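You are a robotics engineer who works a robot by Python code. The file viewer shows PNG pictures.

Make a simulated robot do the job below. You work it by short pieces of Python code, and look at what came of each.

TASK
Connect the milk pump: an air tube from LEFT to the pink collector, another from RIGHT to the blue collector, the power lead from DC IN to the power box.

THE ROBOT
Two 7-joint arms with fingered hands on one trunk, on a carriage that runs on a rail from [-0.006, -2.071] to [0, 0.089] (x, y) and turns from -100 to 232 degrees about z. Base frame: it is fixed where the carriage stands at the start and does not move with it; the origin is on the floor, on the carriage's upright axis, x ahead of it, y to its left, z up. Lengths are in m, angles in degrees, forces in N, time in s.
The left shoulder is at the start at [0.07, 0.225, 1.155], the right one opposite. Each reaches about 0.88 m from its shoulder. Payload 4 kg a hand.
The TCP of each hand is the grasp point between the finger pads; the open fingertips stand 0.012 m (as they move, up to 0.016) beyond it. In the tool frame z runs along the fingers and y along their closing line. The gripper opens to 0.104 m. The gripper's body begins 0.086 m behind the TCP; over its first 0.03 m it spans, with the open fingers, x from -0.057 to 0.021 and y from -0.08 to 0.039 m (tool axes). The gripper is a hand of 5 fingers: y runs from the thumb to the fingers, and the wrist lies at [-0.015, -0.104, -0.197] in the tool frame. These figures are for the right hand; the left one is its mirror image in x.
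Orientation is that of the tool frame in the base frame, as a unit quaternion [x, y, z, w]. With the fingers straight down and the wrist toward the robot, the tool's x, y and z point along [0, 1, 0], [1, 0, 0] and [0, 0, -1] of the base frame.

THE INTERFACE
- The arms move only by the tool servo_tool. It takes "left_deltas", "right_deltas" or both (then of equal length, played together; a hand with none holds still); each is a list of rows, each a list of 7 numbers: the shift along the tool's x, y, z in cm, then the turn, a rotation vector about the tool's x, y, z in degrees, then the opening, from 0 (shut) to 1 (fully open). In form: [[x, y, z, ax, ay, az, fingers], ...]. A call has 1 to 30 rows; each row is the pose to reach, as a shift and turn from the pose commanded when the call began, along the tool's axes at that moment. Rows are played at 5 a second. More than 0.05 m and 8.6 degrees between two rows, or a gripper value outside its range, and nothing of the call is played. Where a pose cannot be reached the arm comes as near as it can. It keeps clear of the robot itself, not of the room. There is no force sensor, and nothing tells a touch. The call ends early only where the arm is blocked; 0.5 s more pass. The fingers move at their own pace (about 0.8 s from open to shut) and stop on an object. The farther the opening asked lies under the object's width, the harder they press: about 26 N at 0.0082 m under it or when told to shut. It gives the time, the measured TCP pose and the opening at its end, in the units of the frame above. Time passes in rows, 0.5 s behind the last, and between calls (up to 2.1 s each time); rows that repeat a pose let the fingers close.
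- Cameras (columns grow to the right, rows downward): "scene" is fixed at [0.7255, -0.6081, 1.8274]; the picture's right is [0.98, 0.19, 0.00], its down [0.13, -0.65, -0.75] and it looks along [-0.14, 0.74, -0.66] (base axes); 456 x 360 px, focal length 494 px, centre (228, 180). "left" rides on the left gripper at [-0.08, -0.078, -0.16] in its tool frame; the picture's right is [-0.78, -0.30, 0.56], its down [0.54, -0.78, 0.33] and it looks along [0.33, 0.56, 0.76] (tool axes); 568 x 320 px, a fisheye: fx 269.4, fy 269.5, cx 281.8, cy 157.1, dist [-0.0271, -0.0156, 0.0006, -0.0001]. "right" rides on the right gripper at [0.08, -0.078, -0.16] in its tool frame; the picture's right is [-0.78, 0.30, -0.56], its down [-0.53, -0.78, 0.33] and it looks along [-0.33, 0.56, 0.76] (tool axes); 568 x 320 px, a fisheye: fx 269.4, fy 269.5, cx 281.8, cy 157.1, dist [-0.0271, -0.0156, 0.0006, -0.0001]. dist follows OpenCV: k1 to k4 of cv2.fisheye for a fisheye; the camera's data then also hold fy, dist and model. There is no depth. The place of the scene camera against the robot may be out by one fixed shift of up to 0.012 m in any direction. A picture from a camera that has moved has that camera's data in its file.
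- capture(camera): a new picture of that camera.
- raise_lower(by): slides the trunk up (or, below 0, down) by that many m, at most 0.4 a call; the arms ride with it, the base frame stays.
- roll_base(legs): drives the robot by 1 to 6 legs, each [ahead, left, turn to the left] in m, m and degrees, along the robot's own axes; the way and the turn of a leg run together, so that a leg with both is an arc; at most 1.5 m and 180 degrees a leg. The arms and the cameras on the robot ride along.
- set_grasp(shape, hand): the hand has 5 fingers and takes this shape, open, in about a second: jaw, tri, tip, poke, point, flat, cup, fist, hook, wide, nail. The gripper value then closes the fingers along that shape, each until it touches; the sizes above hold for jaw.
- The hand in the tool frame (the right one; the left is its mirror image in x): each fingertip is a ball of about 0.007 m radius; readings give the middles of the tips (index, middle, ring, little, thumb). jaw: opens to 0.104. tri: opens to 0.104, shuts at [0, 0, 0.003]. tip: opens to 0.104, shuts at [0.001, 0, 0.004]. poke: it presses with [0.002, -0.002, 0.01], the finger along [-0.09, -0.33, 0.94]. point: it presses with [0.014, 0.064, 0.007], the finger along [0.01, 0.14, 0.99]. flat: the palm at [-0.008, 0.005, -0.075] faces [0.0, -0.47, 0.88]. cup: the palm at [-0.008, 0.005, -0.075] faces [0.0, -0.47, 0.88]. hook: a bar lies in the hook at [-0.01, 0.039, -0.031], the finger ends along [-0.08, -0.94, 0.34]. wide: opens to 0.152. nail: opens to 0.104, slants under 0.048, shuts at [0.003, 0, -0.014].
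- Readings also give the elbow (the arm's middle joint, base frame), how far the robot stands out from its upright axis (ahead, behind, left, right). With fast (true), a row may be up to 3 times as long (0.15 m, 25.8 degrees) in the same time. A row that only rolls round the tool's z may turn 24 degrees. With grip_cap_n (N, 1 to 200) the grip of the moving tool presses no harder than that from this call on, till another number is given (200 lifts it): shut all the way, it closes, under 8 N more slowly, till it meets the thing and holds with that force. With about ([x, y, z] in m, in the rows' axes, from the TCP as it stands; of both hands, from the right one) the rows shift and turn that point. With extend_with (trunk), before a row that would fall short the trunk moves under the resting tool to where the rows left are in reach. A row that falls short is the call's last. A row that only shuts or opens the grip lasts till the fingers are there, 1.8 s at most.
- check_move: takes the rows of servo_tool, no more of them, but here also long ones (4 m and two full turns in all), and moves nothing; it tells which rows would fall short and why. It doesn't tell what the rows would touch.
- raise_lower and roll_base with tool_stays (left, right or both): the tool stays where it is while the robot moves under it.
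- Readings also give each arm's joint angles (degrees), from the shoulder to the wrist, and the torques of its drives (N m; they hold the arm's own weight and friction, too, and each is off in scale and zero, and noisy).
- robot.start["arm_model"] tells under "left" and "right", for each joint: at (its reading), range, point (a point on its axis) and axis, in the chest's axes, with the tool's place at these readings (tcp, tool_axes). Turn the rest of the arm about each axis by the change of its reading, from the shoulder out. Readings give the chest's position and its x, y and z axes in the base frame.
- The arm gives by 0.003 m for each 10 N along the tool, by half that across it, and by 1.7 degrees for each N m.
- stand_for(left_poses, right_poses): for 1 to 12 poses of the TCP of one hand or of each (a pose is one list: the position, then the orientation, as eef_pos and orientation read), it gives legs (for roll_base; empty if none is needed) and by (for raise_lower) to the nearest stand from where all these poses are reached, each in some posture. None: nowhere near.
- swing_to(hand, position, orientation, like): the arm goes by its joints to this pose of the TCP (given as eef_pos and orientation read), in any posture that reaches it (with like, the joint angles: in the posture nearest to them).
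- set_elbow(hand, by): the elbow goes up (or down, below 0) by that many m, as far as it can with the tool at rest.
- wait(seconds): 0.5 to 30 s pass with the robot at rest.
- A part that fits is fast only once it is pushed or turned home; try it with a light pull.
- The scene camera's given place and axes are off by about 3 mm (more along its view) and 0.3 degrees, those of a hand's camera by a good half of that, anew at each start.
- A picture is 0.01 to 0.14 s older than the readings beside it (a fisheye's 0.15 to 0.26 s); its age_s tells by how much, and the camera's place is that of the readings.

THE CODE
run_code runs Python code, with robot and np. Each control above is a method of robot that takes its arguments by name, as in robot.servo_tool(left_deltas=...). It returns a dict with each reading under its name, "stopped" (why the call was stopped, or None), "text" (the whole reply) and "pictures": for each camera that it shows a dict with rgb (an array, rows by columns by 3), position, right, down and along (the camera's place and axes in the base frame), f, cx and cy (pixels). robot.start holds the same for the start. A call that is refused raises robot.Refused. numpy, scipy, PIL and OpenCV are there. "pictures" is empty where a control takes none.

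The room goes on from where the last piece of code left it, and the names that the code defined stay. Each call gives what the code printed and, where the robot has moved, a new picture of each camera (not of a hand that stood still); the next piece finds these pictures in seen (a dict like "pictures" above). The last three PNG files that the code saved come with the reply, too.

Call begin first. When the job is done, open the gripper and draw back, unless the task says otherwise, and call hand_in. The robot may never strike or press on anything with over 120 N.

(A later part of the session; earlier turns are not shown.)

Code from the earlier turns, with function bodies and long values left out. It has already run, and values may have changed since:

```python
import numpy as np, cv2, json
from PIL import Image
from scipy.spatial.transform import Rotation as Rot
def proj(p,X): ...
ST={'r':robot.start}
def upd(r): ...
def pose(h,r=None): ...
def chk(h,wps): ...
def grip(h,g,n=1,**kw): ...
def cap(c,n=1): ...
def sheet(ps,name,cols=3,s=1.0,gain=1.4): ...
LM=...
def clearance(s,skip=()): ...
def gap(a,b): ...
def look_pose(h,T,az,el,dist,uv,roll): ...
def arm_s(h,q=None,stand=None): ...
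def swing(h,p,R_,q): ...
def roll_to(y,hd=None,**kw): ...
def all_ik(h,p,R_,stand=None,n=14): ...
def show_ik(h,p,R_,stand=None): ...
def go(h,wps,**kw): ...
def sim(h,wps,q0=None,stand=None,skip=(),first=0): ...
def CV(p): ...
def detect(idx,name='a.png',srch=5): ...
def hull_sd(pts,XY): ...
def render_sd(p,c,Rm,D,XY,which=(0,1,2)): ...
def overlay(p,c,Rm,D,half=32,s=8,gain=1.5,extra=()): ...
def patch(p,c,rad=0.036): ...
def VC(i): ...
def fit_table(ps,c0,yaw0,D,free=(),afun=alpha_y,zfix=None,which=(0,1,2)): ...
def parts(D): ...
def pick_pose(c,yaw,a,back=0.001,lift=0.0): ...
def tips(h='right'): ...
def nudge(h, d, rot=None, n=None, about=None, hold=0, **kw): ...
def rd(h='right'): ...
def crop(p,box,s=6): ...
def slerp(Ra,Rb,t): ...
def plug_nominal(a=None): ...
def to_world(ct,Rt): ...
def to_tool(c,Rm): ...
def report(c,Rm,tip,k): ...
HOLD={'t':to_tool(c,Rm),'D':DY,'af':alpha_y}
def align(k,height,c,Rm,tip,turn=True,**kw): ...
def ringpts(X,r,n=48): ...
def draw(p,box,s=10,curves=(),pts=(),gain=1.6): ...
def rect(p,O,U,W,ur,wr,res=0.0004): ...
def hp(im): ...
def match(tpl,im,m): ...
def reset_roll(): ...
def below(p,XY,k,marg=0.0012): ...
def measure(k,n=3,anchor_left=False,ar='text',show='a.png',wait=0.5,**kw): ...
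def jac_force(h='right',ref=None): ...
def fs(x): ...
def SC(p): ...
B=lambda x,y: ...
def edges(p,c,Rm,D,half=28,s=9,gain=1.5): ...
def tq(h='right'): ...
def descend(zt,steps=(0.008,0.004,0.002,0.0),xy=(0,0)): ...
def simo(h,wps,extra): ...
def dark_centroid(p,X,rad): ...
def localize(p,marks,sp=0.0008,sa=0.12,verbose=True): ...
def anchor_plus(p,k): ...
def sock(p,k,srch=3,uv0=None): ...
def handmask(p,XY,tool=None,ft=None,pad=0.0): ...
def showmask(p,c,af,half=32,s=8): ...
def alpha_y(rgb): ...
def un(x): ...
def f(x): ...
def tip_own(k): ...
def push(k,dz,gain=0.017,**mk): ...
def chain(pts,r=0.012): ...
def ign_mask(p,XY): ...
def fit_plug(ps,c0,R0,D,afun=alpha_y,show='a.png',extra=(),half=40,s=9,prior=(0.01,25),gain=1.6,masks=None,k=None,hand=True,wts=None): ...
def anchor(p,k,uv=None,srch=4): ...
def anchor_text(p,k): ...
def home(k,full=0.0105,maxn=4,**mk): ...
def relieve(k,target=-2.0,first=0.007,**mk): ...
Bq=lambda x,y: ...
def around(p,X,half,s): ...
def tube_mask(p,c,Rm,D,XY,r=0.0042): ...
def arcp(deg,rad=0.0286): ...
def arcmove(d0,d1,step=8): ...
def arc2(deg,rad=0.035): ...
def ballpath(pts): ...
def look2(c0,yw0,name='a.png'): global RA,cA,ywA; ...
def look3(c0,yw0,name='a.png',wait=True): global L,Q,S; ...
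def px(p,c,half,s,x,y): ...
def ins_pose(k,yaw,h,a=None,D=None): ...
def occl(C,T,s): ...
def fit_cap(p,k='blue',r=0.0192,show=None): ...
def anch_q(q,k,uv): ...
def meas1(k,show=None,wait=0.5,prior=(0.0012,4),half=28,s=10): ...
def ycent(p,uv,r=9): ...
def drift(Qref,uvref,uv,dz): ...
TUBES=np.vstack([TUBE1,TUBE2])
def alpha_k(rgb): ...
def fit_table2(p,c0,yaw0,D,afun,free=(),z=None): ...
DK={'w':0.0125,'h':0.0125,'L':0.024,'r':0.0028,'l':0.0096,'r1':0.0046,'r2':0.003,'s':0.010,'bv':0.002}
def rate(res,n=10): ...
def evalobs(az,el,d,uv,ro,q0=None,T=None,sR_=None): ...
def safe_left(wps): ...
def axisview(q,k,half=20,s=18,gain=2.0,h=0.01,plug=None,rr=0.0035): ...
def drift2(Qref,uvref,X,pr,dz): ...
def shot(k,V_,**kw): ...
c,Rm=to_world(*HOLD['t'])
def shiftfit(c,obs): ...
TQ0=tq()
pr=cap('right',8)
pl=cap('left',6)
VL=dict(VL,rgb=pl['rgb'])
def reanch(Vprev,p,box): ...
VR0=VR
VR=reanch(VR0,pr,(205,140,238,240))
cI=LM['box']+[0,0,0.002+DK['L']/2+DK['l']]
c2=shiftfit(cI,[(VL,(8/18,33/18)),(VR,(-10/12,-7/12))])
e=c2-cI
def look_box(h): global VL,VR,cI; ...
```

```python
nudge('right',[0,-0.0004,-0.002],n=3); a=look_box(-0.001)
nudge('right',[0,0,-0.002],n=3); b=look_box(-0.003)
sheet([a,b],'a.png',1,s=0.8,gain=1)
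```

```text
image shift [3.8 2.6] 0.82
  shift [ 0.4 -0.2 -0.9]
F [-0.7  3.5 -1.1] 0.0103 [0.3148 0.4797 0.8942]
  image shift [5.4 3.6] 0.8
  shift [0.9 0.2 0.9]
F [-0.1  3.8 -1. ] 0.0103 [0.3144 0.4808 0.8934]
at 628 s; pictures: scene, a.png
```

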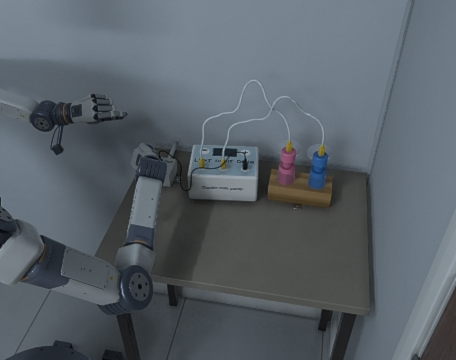

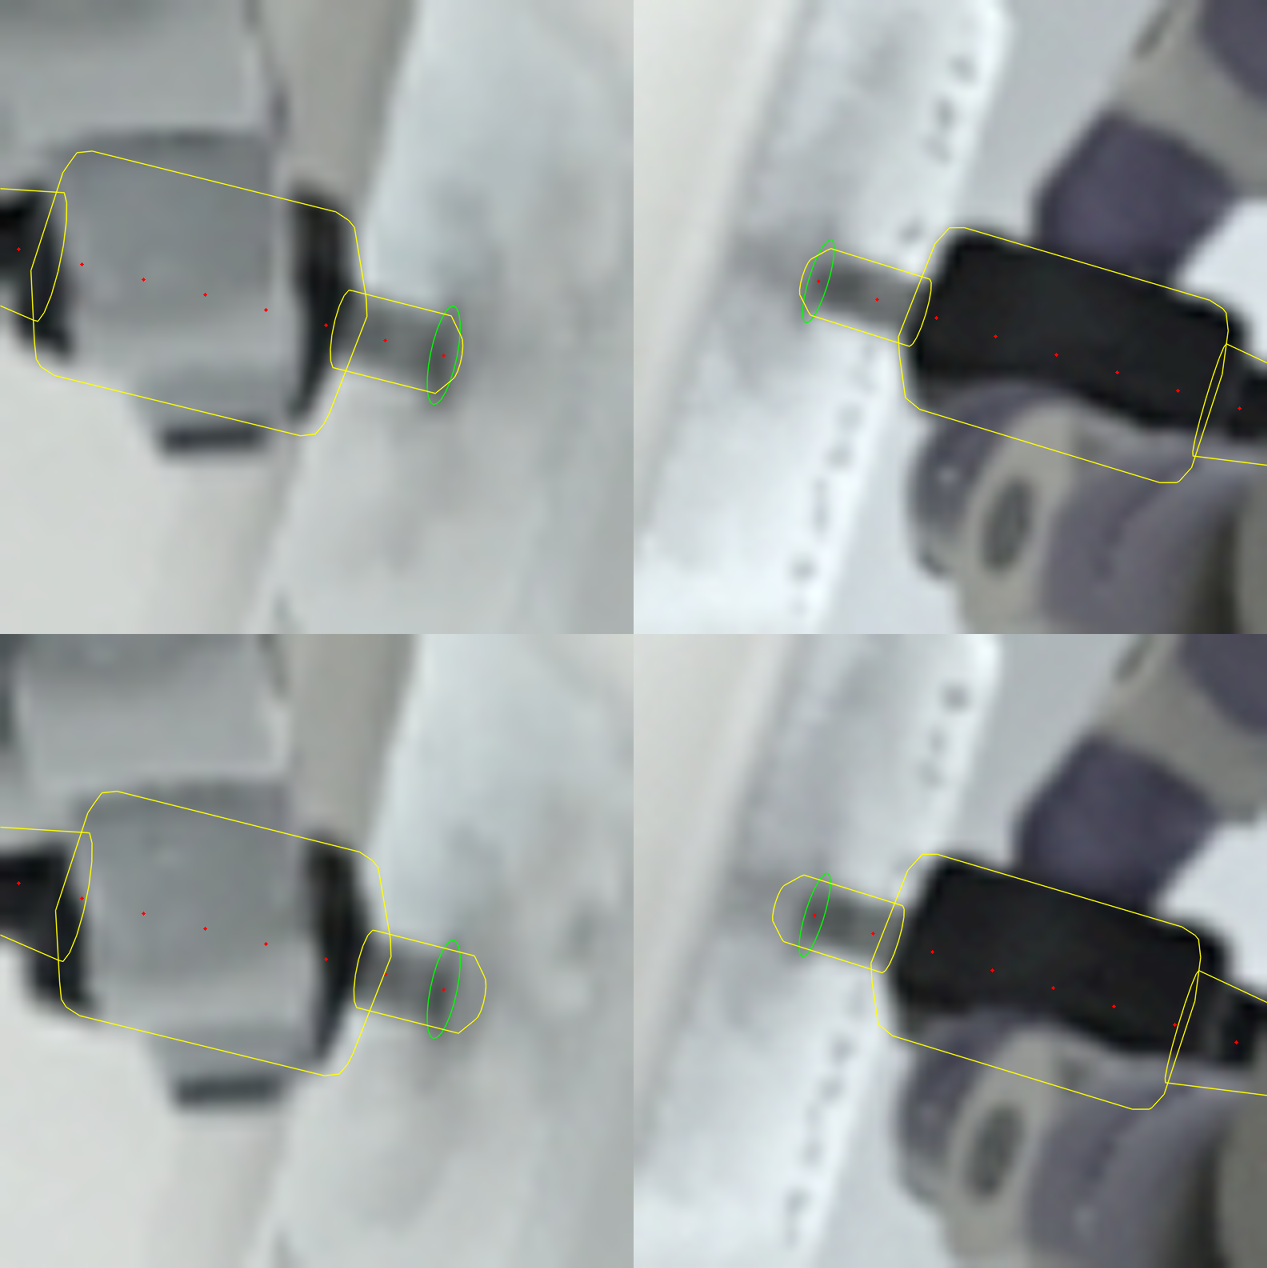

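```python
def look_box2(h):
    global VL,VR,cI
    upd(robot.wait(seconds=0.5)); pr=cap('right',5); pl=cap('left',5)
    VL=dict(VL,rgb=pl['rgb']); VR=CV(pr)
    cI=LM['box']+[0,0,h+DK['L']/2+DK['l']]; print('F',jac_force(ref=TQ0),ST['r']['right_width'],pose('right')[0])
    return np.hstack([axisview(VL,'box',half=30,s=10,h=0.018,plug=(cI,Rm),gain=2.2),axisview(VR,'box',half=43,s=7,h=0.018,plug=(cI,Rm),gain=2.4)[:600,:600]])
nudge('right',[0,0,-0.003],n=3); a=look_box2(-0.004)
nudge('right',[0,0,-0.003],n=3); b=look_box2(-0.006)
sheet([a,b],'a.png',1,gain=1)
```

```text
F [0.6 1.4 2.5] 0.0101 [0.3123 0.4818 0.8903]
F [0.5 2.4 3.3] 0.0099 [0.3137 0.4816 0.89  ]
at 631 s; pictures: scene, right, a.png
```

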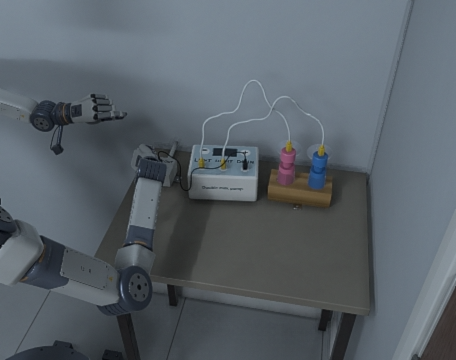

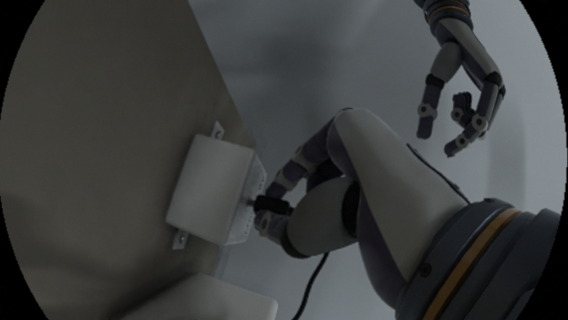

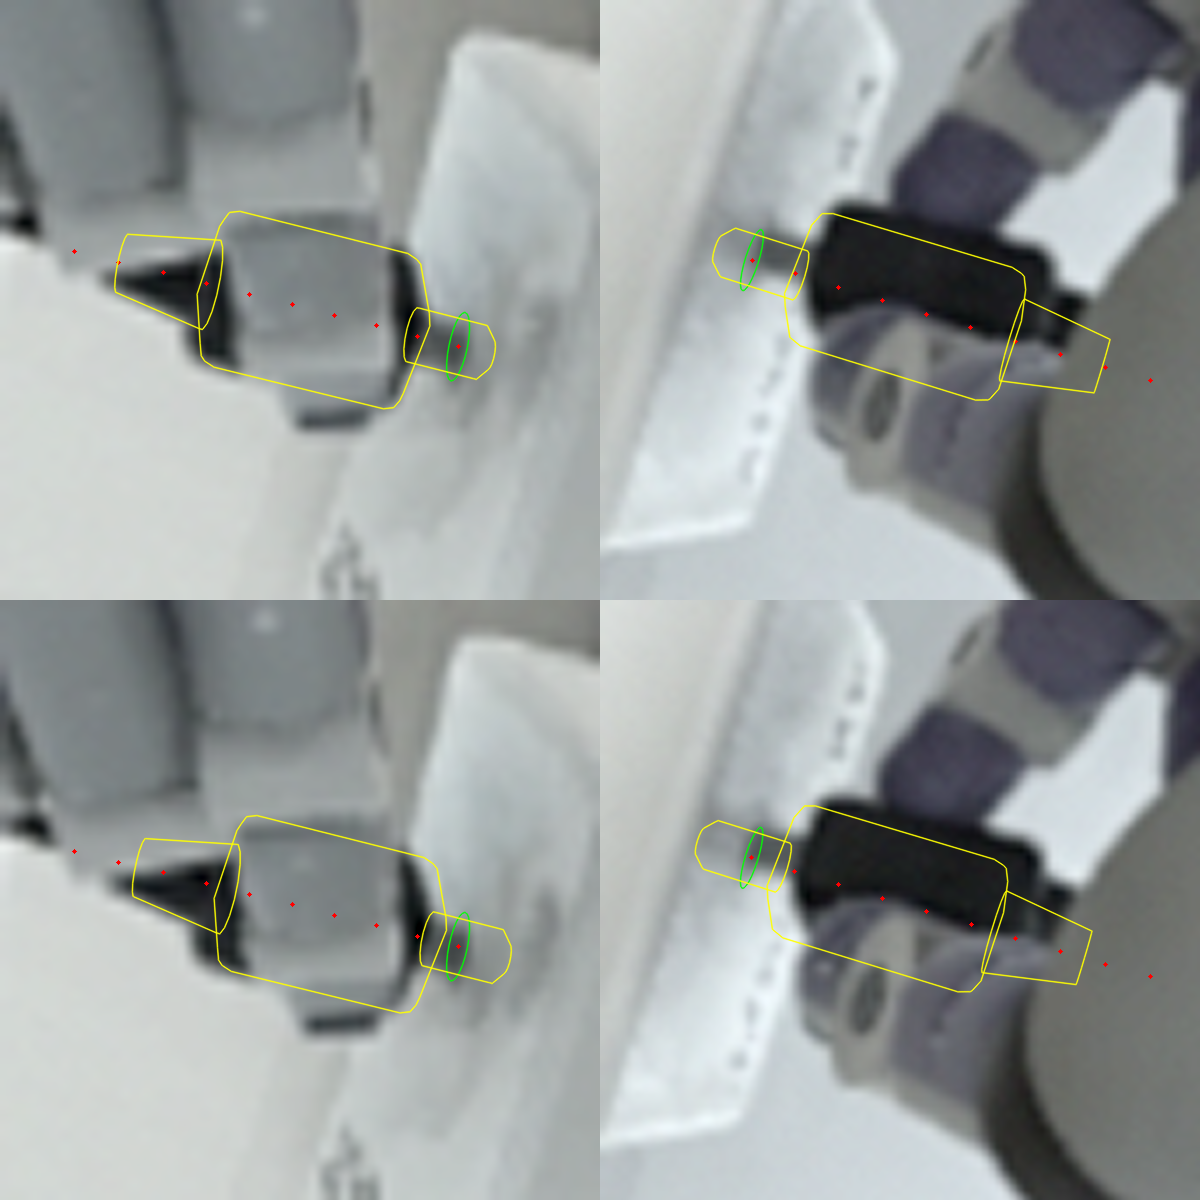

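```python
nudge('right',[0.001,0,-0.003],n=3); a=look_box2(-0.006)
nudge('right',[0,0,-0.003],n=3); b=look_box2(-0.006)
sheet([a,b],'a.png',1,gain=1)
```

```text
F [-0.3  2.2  6.6] 0.0103 [0.3137 0.4808 0.8885]
F [-0.1  1.9  5.4] 0.0103 [0.3152 0.4815 0.8839]
at 635 s; pictures: scene, right, a.png
```

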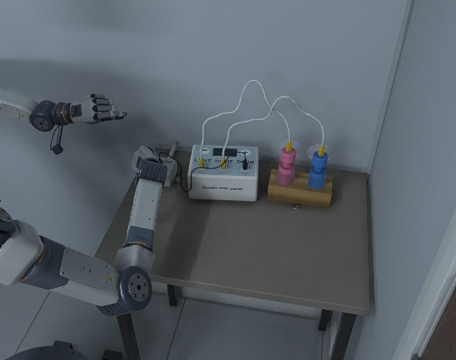

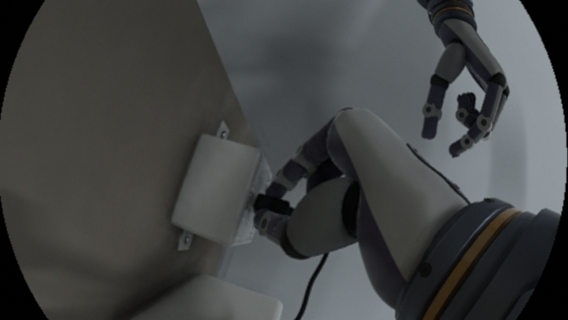

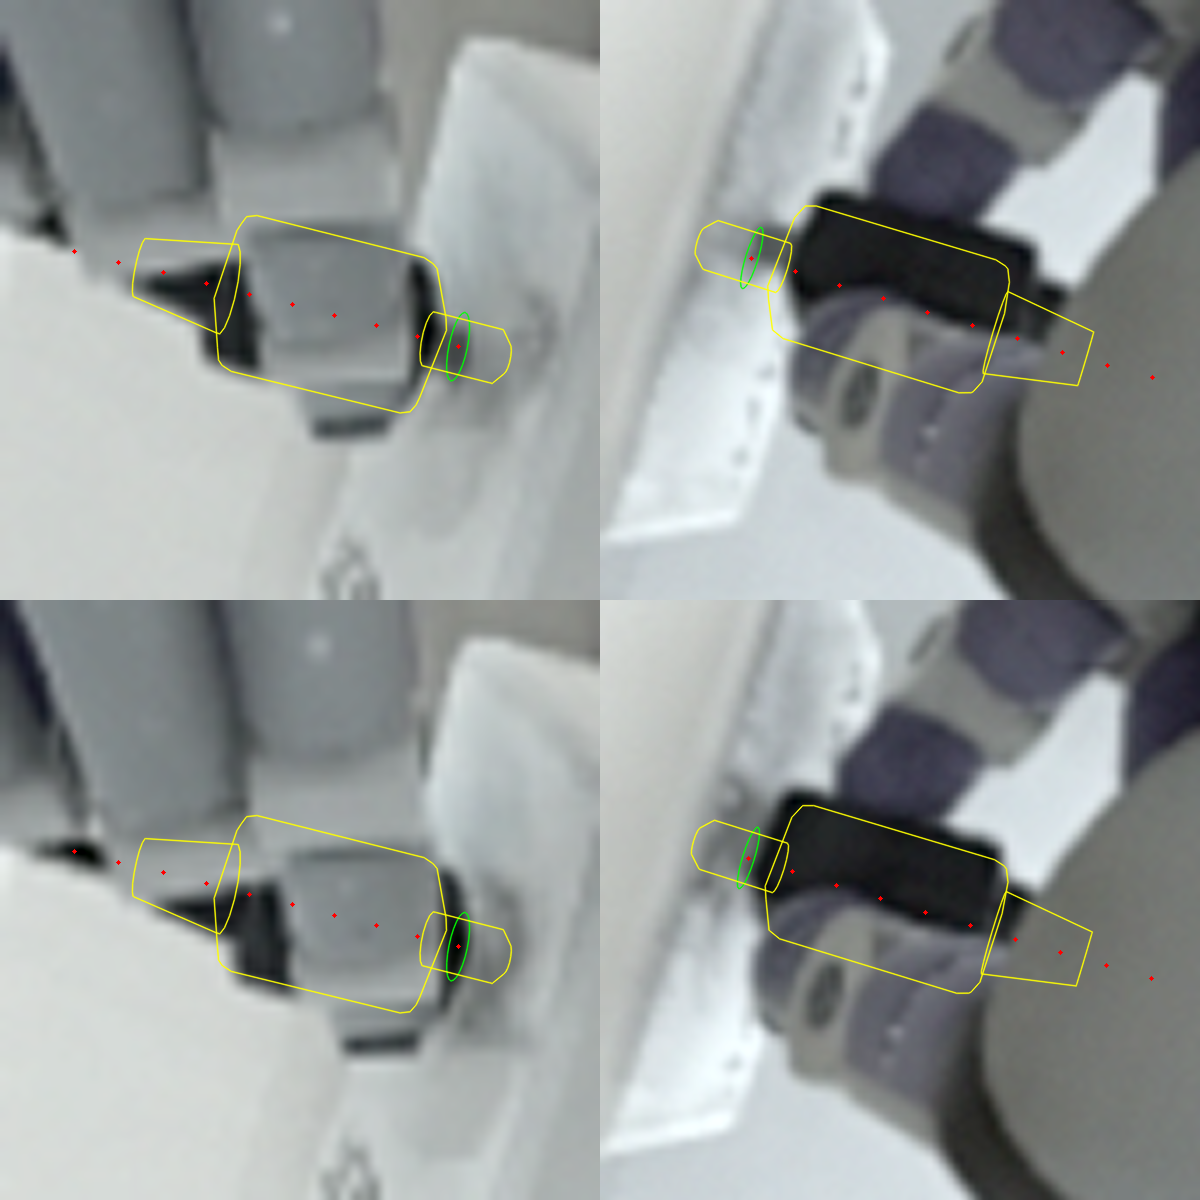

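```python
nudge('right',[0,0,-0.003],n=3); a=look_box2(-0.0096)
nudge('right',[0,0,-0.003],n=3); b=look_box2(-0.0096)
sheet([a,b],'a.png',1,gain=1)
```

```text
F [0.9 1.9 8.7] 0.0103 [0.3148 0.481  0.8856]
F [ 0.1  1.9 11.7] 0.0103 [0.315  0.4811 0.8853]
at 637 s; pictures: scene, a.png
```

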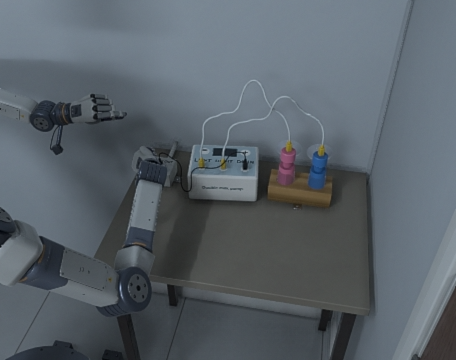

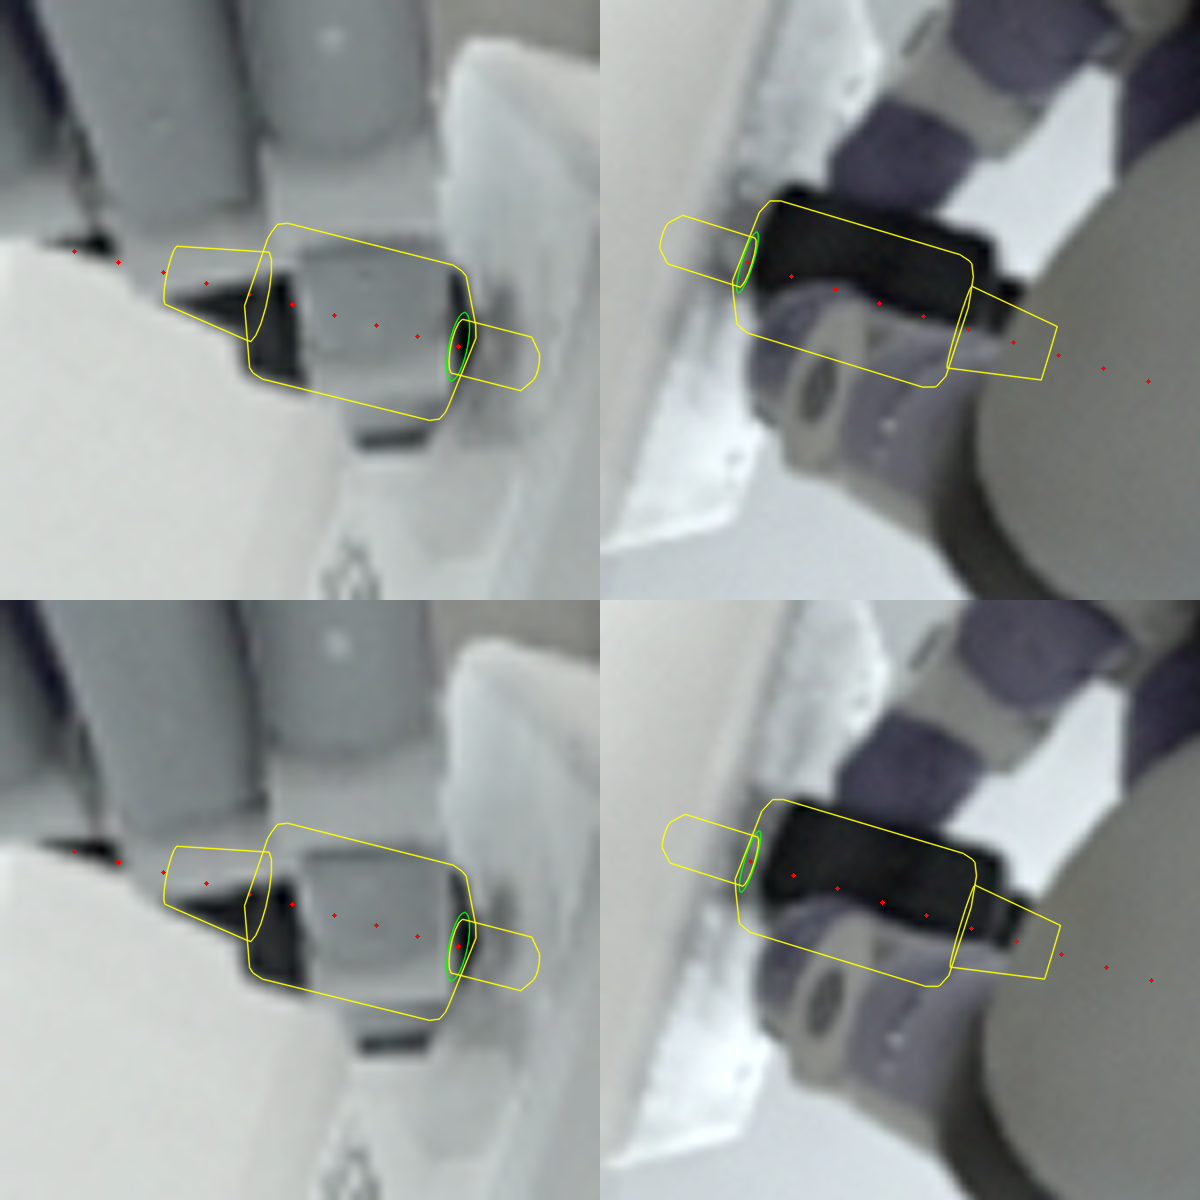

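```python
nudge('right',[0,0,0.009],n=4); print(jac_force(ref=TQ0))
for i in range(5):
    F=jac_force(ref=TQ0)
    if F[2]<-2.8: break
    nudge('right',[0,0,0.0015],n=2); print(jac_force(ref=TQ0))
a=look_box2(-0.0096)
sheet([a],'a.png',1,gain=1)
```

```text
[0.4 2.2 1.8]
[-0.4  5.  -0.2]
[-0.7  4.9 -3. ]
F [-1.1  3.  -3. ] 0.0103 [0.3155 0.4829 0.8857]
at 640 s; pictures: scene, a.png
```

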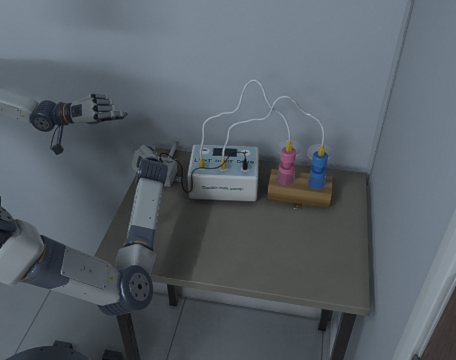

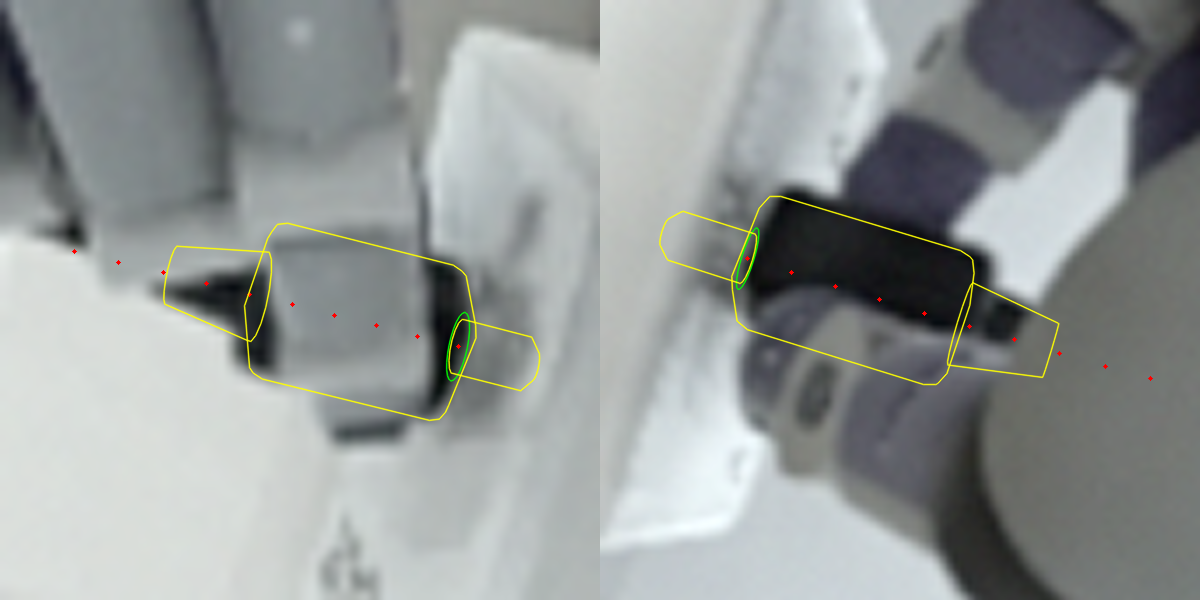

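```python
nudge('right',[0,0,-0.005],n=3); print(jac_force(ref=TQ0))
grip('right',0.16,1); grip('right',0.26,2)
zt=pose('right')[1][:,2]
nudge('right',-zt*0.045+[0,0,-0.008],n=7); upd(robot.wait(seconds=0.5)); L=CV(cap('left',4)); Q=CV(cap('right',4))
sheet([L,Q],'h.png',1,2.0,1.6)
```

```text
[-0.8  3.9  6.8]
at 646 s; pictures: scene, right, h.png
```

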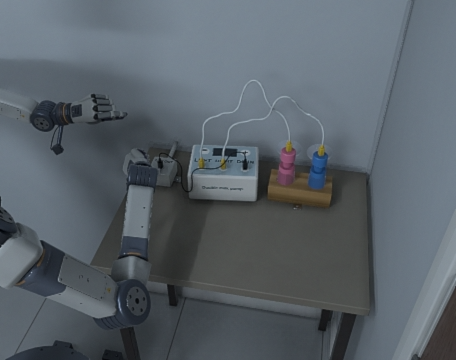

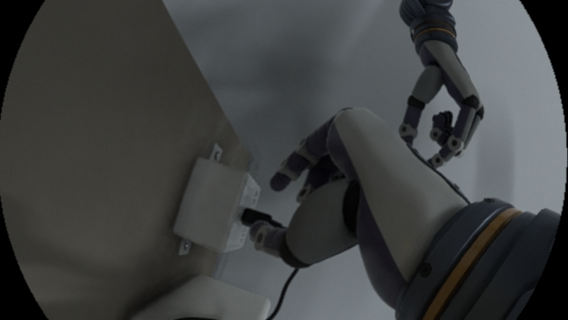

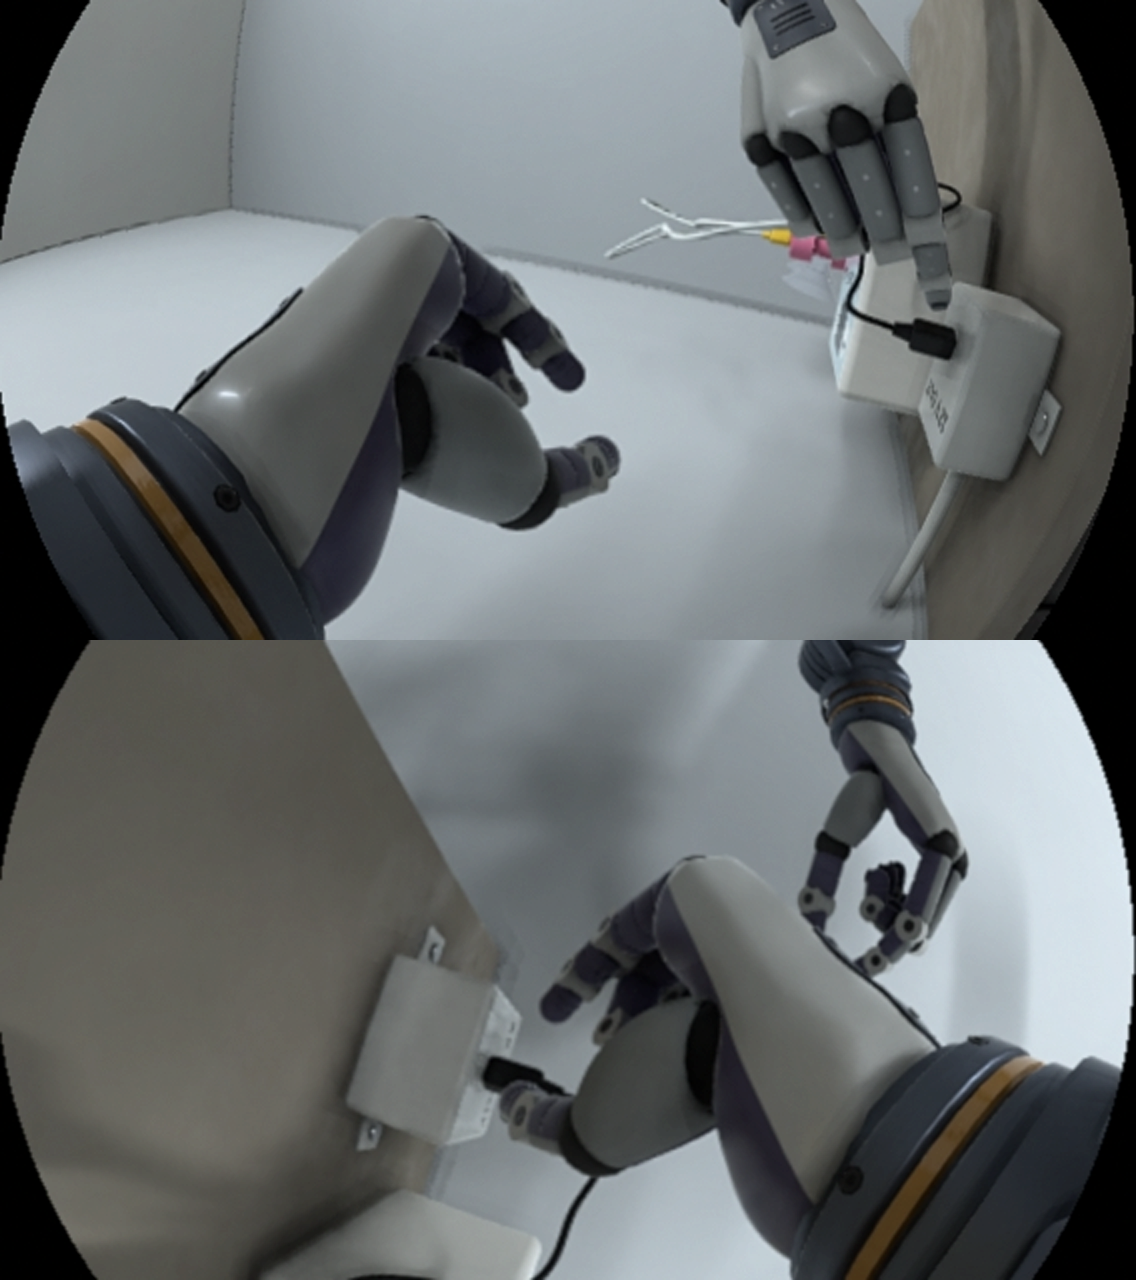

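```python
p0,R0=pose('right'); go('right',[(p0+[0.0,-0.09,0.04],R0)])
upd(robot.wait(seconds=0.5)); L=CV(cap('left',6)); VLf=dict(VL,rgb=L['rgb'])
def lookR(T,az,el,d,uv=(200,160),ro=-75):
    p,R_=look_pose('right',T,az,el,d,uv,ro); return p,R_
for ro in (-110,-90,-70):
  for az in (270,285):
    p,R_=lookR(LM['RIGHT']+[0,0,0.01],az,9,0.30,(180,170),ro); print(ro,az,p.round(3),np.degrees(np.linalg.norm(Rot.from_matrix(R_.T@R0).as_rotvec())).round()); sim('right',[(p,R_)])
```

```text
right at [0.3031 0.3585 0.9388] err mm [1.1 3.3 0.7] deg 0.0 q [24.6, 25.9, -43.0, 119.5, 47.6, -51.8, -76.8] elbow [0.4121, -0.1173, 0.9335]
   clear (0.1, 'table', 0) 0.137
-110 270 [0.516 0.357 1.017] 19.0
sim: clear (0.078, 'pump', 0) gap 0.145 margin 25 err 0.0 q [  29.   39.  -27.  101.   97.  -37. -121.]
-110 285 [0.543 0.361 1.017] 21.0
sim: clear (0.075, 'pump', 0) gap 0.146 margin 26 err 0.0 q [  36.   31.  -18.   82.  109.  -65. -140.]
-90 270 [0.541 0.356 1.012] 28.0
sim: clear (0.076, 'pump', 0) gap 0.146 margin 25 err 0.0 q [  27.   33.  -19.   95.  102.  -42. -112.]
-90 285 [0.568 0.367 1.012] 27.0
sim: clear (0.071, 'pump', 0) gap 0.147 margin 26 err 0.0 q [  38.   27.  -14.   73.  111.  -68. -127.]
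-70 270 [0.562 0.354 0.999] 45.0
sim: clear (0.073, 'pump', 0) gap 0.147 margin 26 err 0.0 q [  25.   28.  -12.   89.  106.  -44. -102.]
-70 285 [0.589 0.37  0.999] 42.0
sim: clear (0.067, 'pump', 0) gap 0.147 margin 26 err 0.0 q [  40.   24.  -10.   64.  113.  -69. -115.]
at 648 s; pictures: scene, right
```

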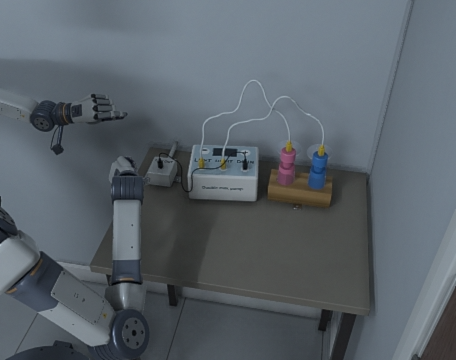

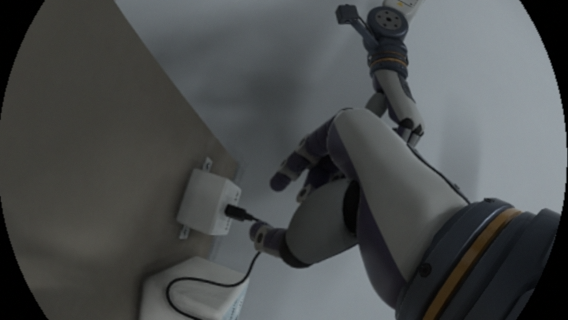

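```python
p0,R0=pose('right')
pa_,Ra_=lookR(LM['RIGHT']+[0,0,0.01],268,7,0.30,(180,170),-105)
wr=[(p0+[0.03,-0.04,0.07],R0),(pa_,Ra_)]; sim('right',wr); simo('right',wr,TUBES); go('right',wr)
upd(robot.wait(seconds=0.5)); F1=CV(cap('right',8))
pb_,Rb_=lookR((LM['pink']+LM['blue'])/2+[0,0,0.01],252,6,0.30,(180,170),-105)
cl,gp=sim('right',[(pb_,Rb_)]); g=simo('right',[(pb_,Rb_)],TUBES); print(chk('right',[(pb_,Rb_)])[:60])
assert cl>0.03 and g>0.03
go('right',[(pb_,Rb_)]); upd(robot.wait(seconds=0.5)); F2=CV(cap('right',8))
def upright(q,k,half=26,s=10,gain=1.7):
    X=LM[k]+[0,0,0.014]; uv=proj(q,X); u2=proj(q,X+[0,0,0.01])-uv; ang=np.degrees(np.arctan2(u2[0],-u2[1])); sc=s*1.0/ (np.linalg.norm(u2)/10)
    M=cv2.getRotationMatrix2D((float(uv[0]),float(uv[1])),ang,sc); M[:,2]+=half*s-uv
    im=cv2.warpAffine(q['rgb'],M,(2*half*s,2*half*s),flags=cv2.INTER_CUBIC); im=np.clip(im*gain,0,255).astype(np.uint8); cv2.putText(im,k,(8,28),0,0.9,(255,0,0),2); return im
sheet([upright(F1,k) for k in ('LEFT','RIGHT','DC')]+[upright(F2,k) for k in ('pink','blue')]+[upright(VLf,'box')],'a.png',3,gain=1)
```

```text
sim: clear (0.106, 'pump', 0) gap 0.141 margin 16 err 0.0 q [  25.   37.  -23.  101.   97.  -36. -120.]
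  gap to tubes 0.089
right at [0.5179 0.3519 1.0133] err mm [-0.632  -1.8784  0.3411] deg 0.18 q [24.3, 35.1, -21.1, 101.5, 95.4, -37.8, -119.3] elbow [0.4449, -0.1592, 0.9619]
   clear (0.107, 'pump', 0) 0.294
sim: clear (0.104, 'pink', 0) gap 0.306 margin 44 err 0.0 q [  45.   28.  -15.   72.   90.  -42. -122.]
  gap to tubes 0.087
every row is in reach
right fingertips at the last pose, as 
right at [0.7131 0.3888 1.0727] err mm [ 2.603   0.0247 -2.3754] deg 0.54 q [45.9, 30.1, -18.4, 71.0, 93.6, -40.3, -122.9] elbow [0.489, -0.0715, 1.018]
   clear (0.105, 'pink', 0) 0.447
at 654 s; pictures: scene, right, a.png
```

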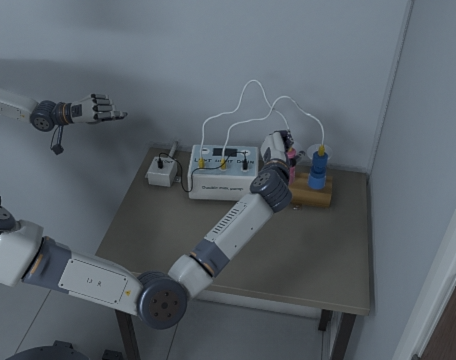

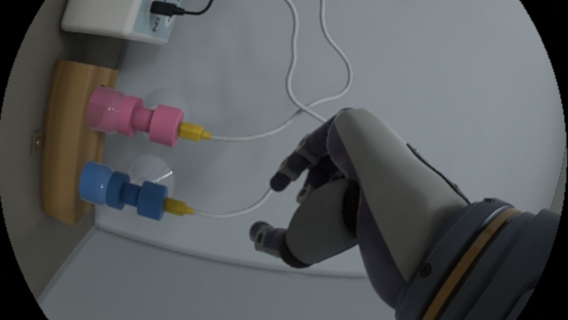

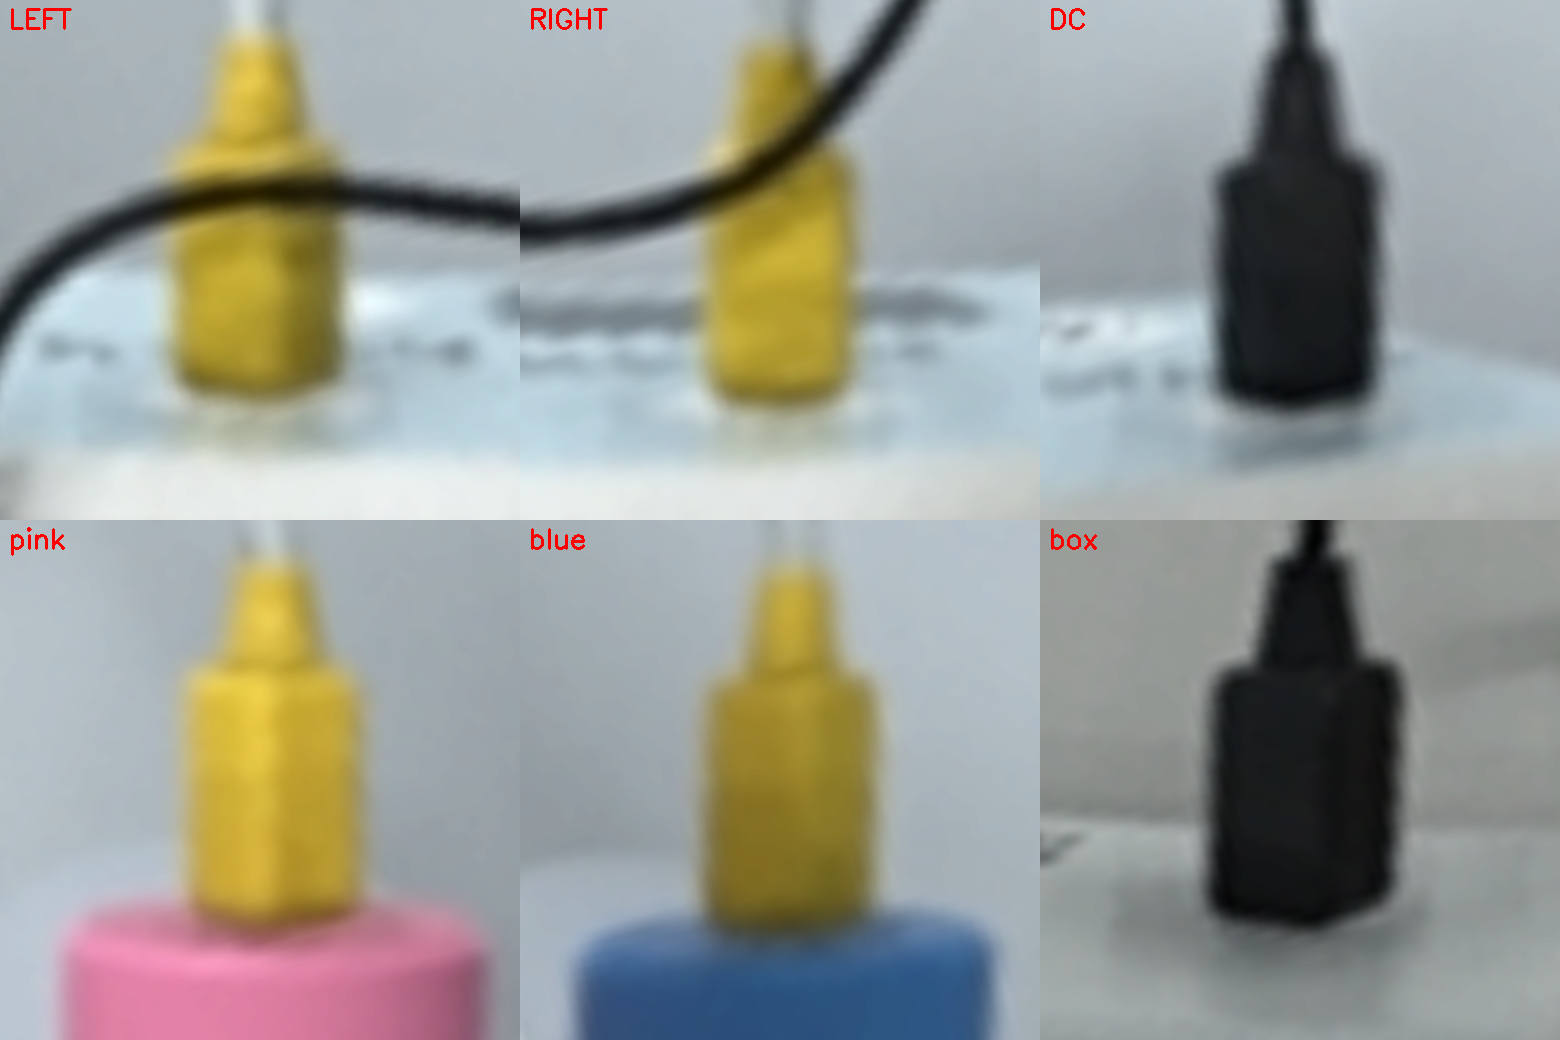

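```python
p0,R0=pose('right'); w=[(np.array([0.70,0.20,1.10]),R0)]; cl,gp=sim('right',w); assert cl>0.04 and gp>0.04; go('right',w)
p0,R0=pose('left'); w=[(p0+[-0.02,-0.04,0.07],R0)]; cl,gp=sim('left',w); assert cl>0.04 and gp>0.04; go('left',w)
grip('right',1.0,2); grip('left',1.0,2); upd(robot.wait(seconds=3))
S=SC(cap('scene',6))
Image.fromarray(np.clip(crop(S,(110,60,385,300),5)*1.55,0,255).astype(np.uint8)).save('s.png')
print(ST['r']['left_width'],ST['r']['right_width'],clearance(arm_s('left')),clearance(arm_s('right')),gap(arm_s('right'),TUBES),gap(arm_s('left'),TUBES))
a=robot.start['pictures']['scene']['rgb']; sheet([a[120:230,135:345],S['rgb'][120:230,135:345]],'a.png',1,5,1.5)
```

```text
sim: clear (0.121, 'pink', 0) gap 0.453 margin 47 err 0.0 q [  19.   45.    8.   97.  101.  -50. -116.]
right at [0.7001 0.201  1.098 ] err mm [ 0.1  1.  -2. ] deg 0.11 q [18.3, 51.3, 2.3, 96.8, 107.8, -43.8, -119.0] elbow [0.4716, -0.2437, 1.0175]
   clear (0.217, 'wallX', 4) 0.523
sim: clear (0.107, 'wallY', 4) gap 0.511 margin 14 err 0.0001 q [  43.   83.  -67.  130. -101.  -26.  125.]
left at [0.1886 0.473  1.0955] err mm [ 3.5 -0.7  0.3] deg 0.0 q [40.5, 81.7, -63.7, 129.4, -100.8, -24.8, 124.5] elbow [-0.344, 0.419, 1.1669]
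   clear (0.139, 'wallY', 4) 0.51
0.0967 0.1008 (0.137, 'wallY', 4) (0.217, 'wallX', 4) 0.2640769031087981 0.25199844280619754
at 671 s; pictures: scene, right, left, s.png, a.png
```

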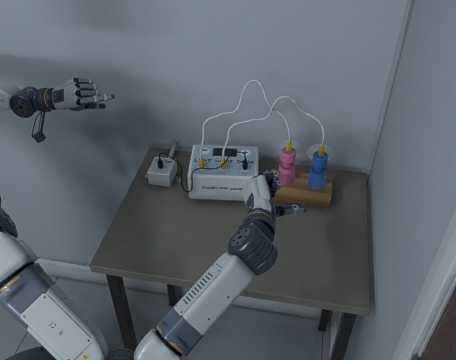

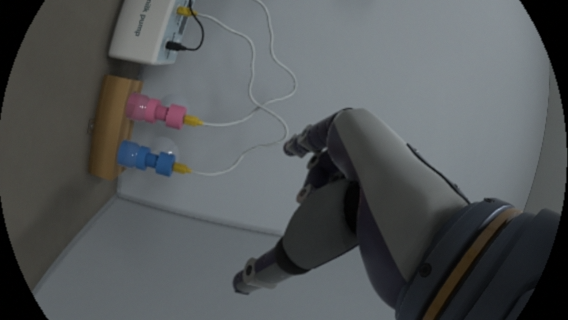

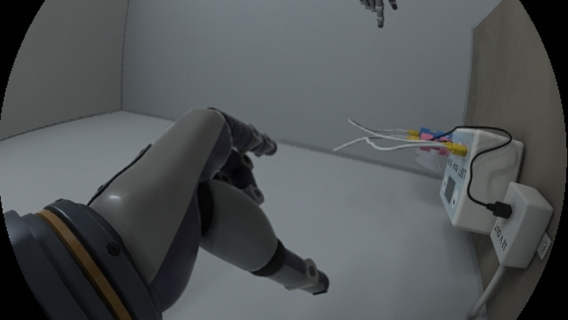

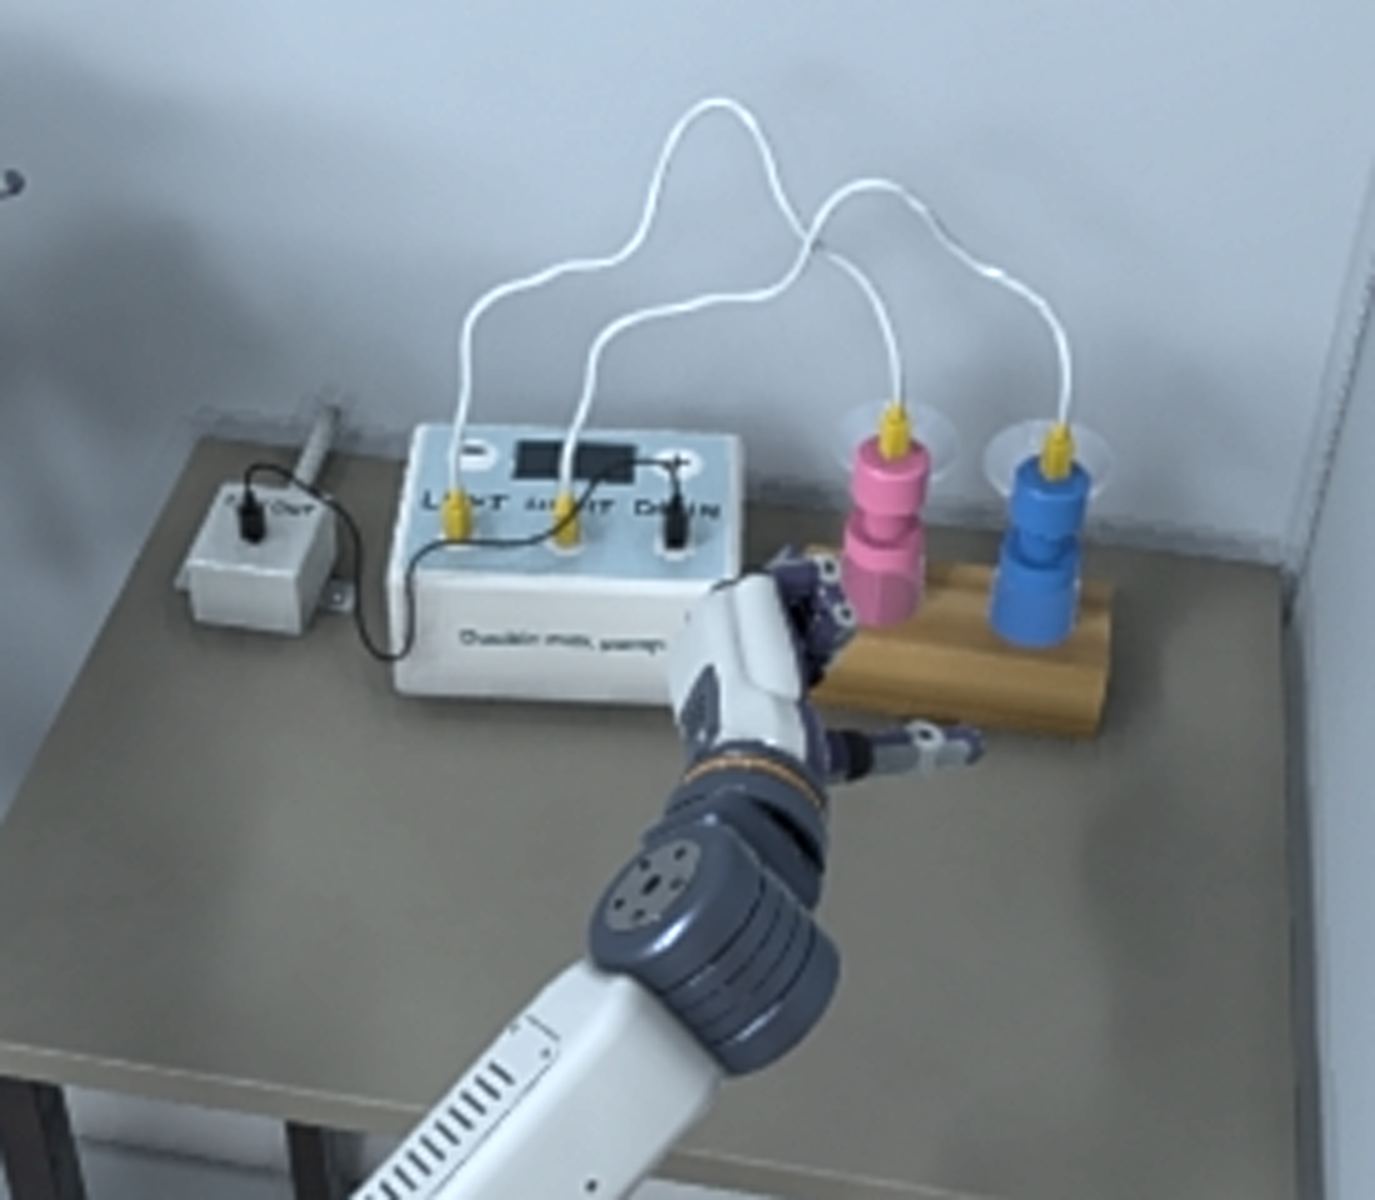

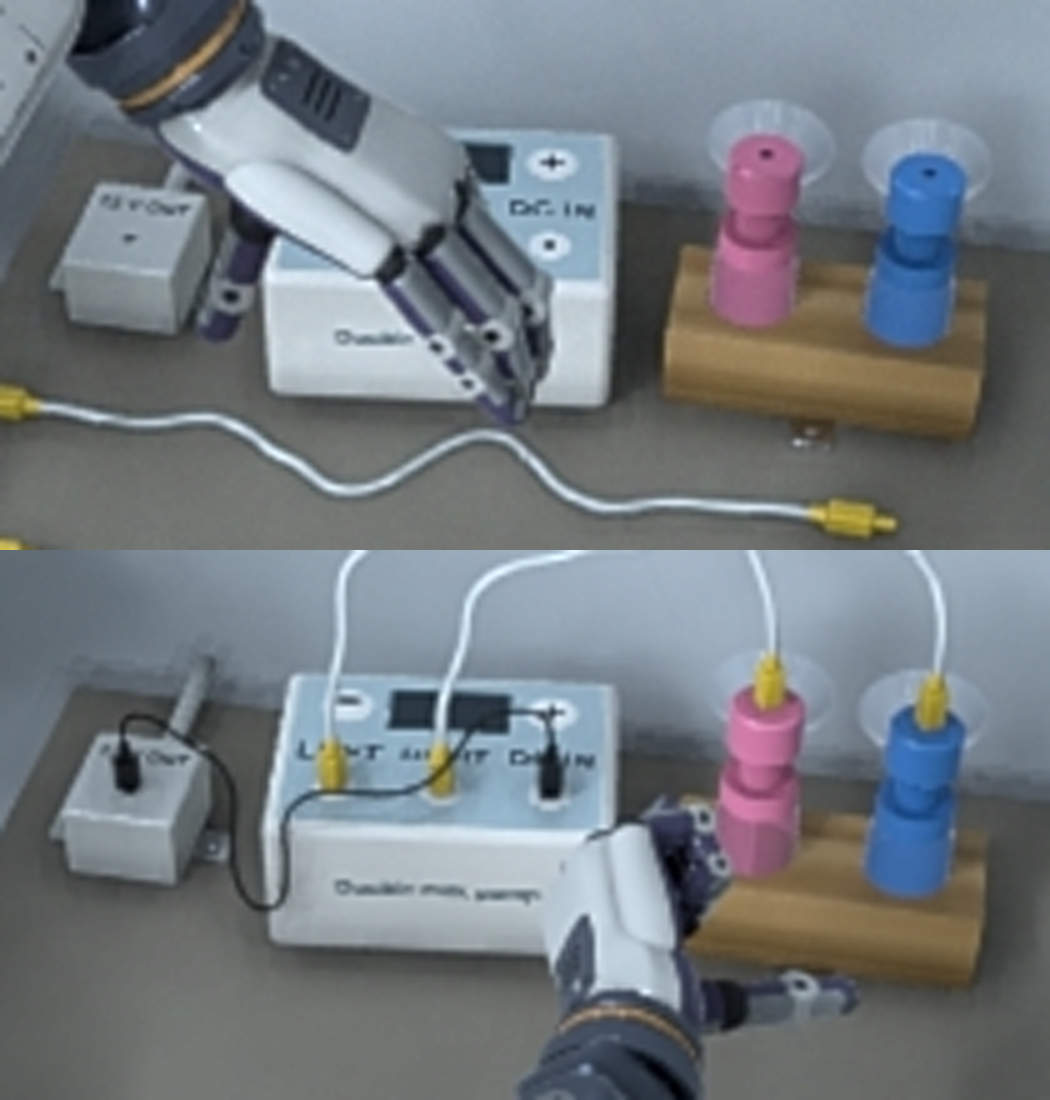

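Request:
hand_in()

```text
Handed in.
```

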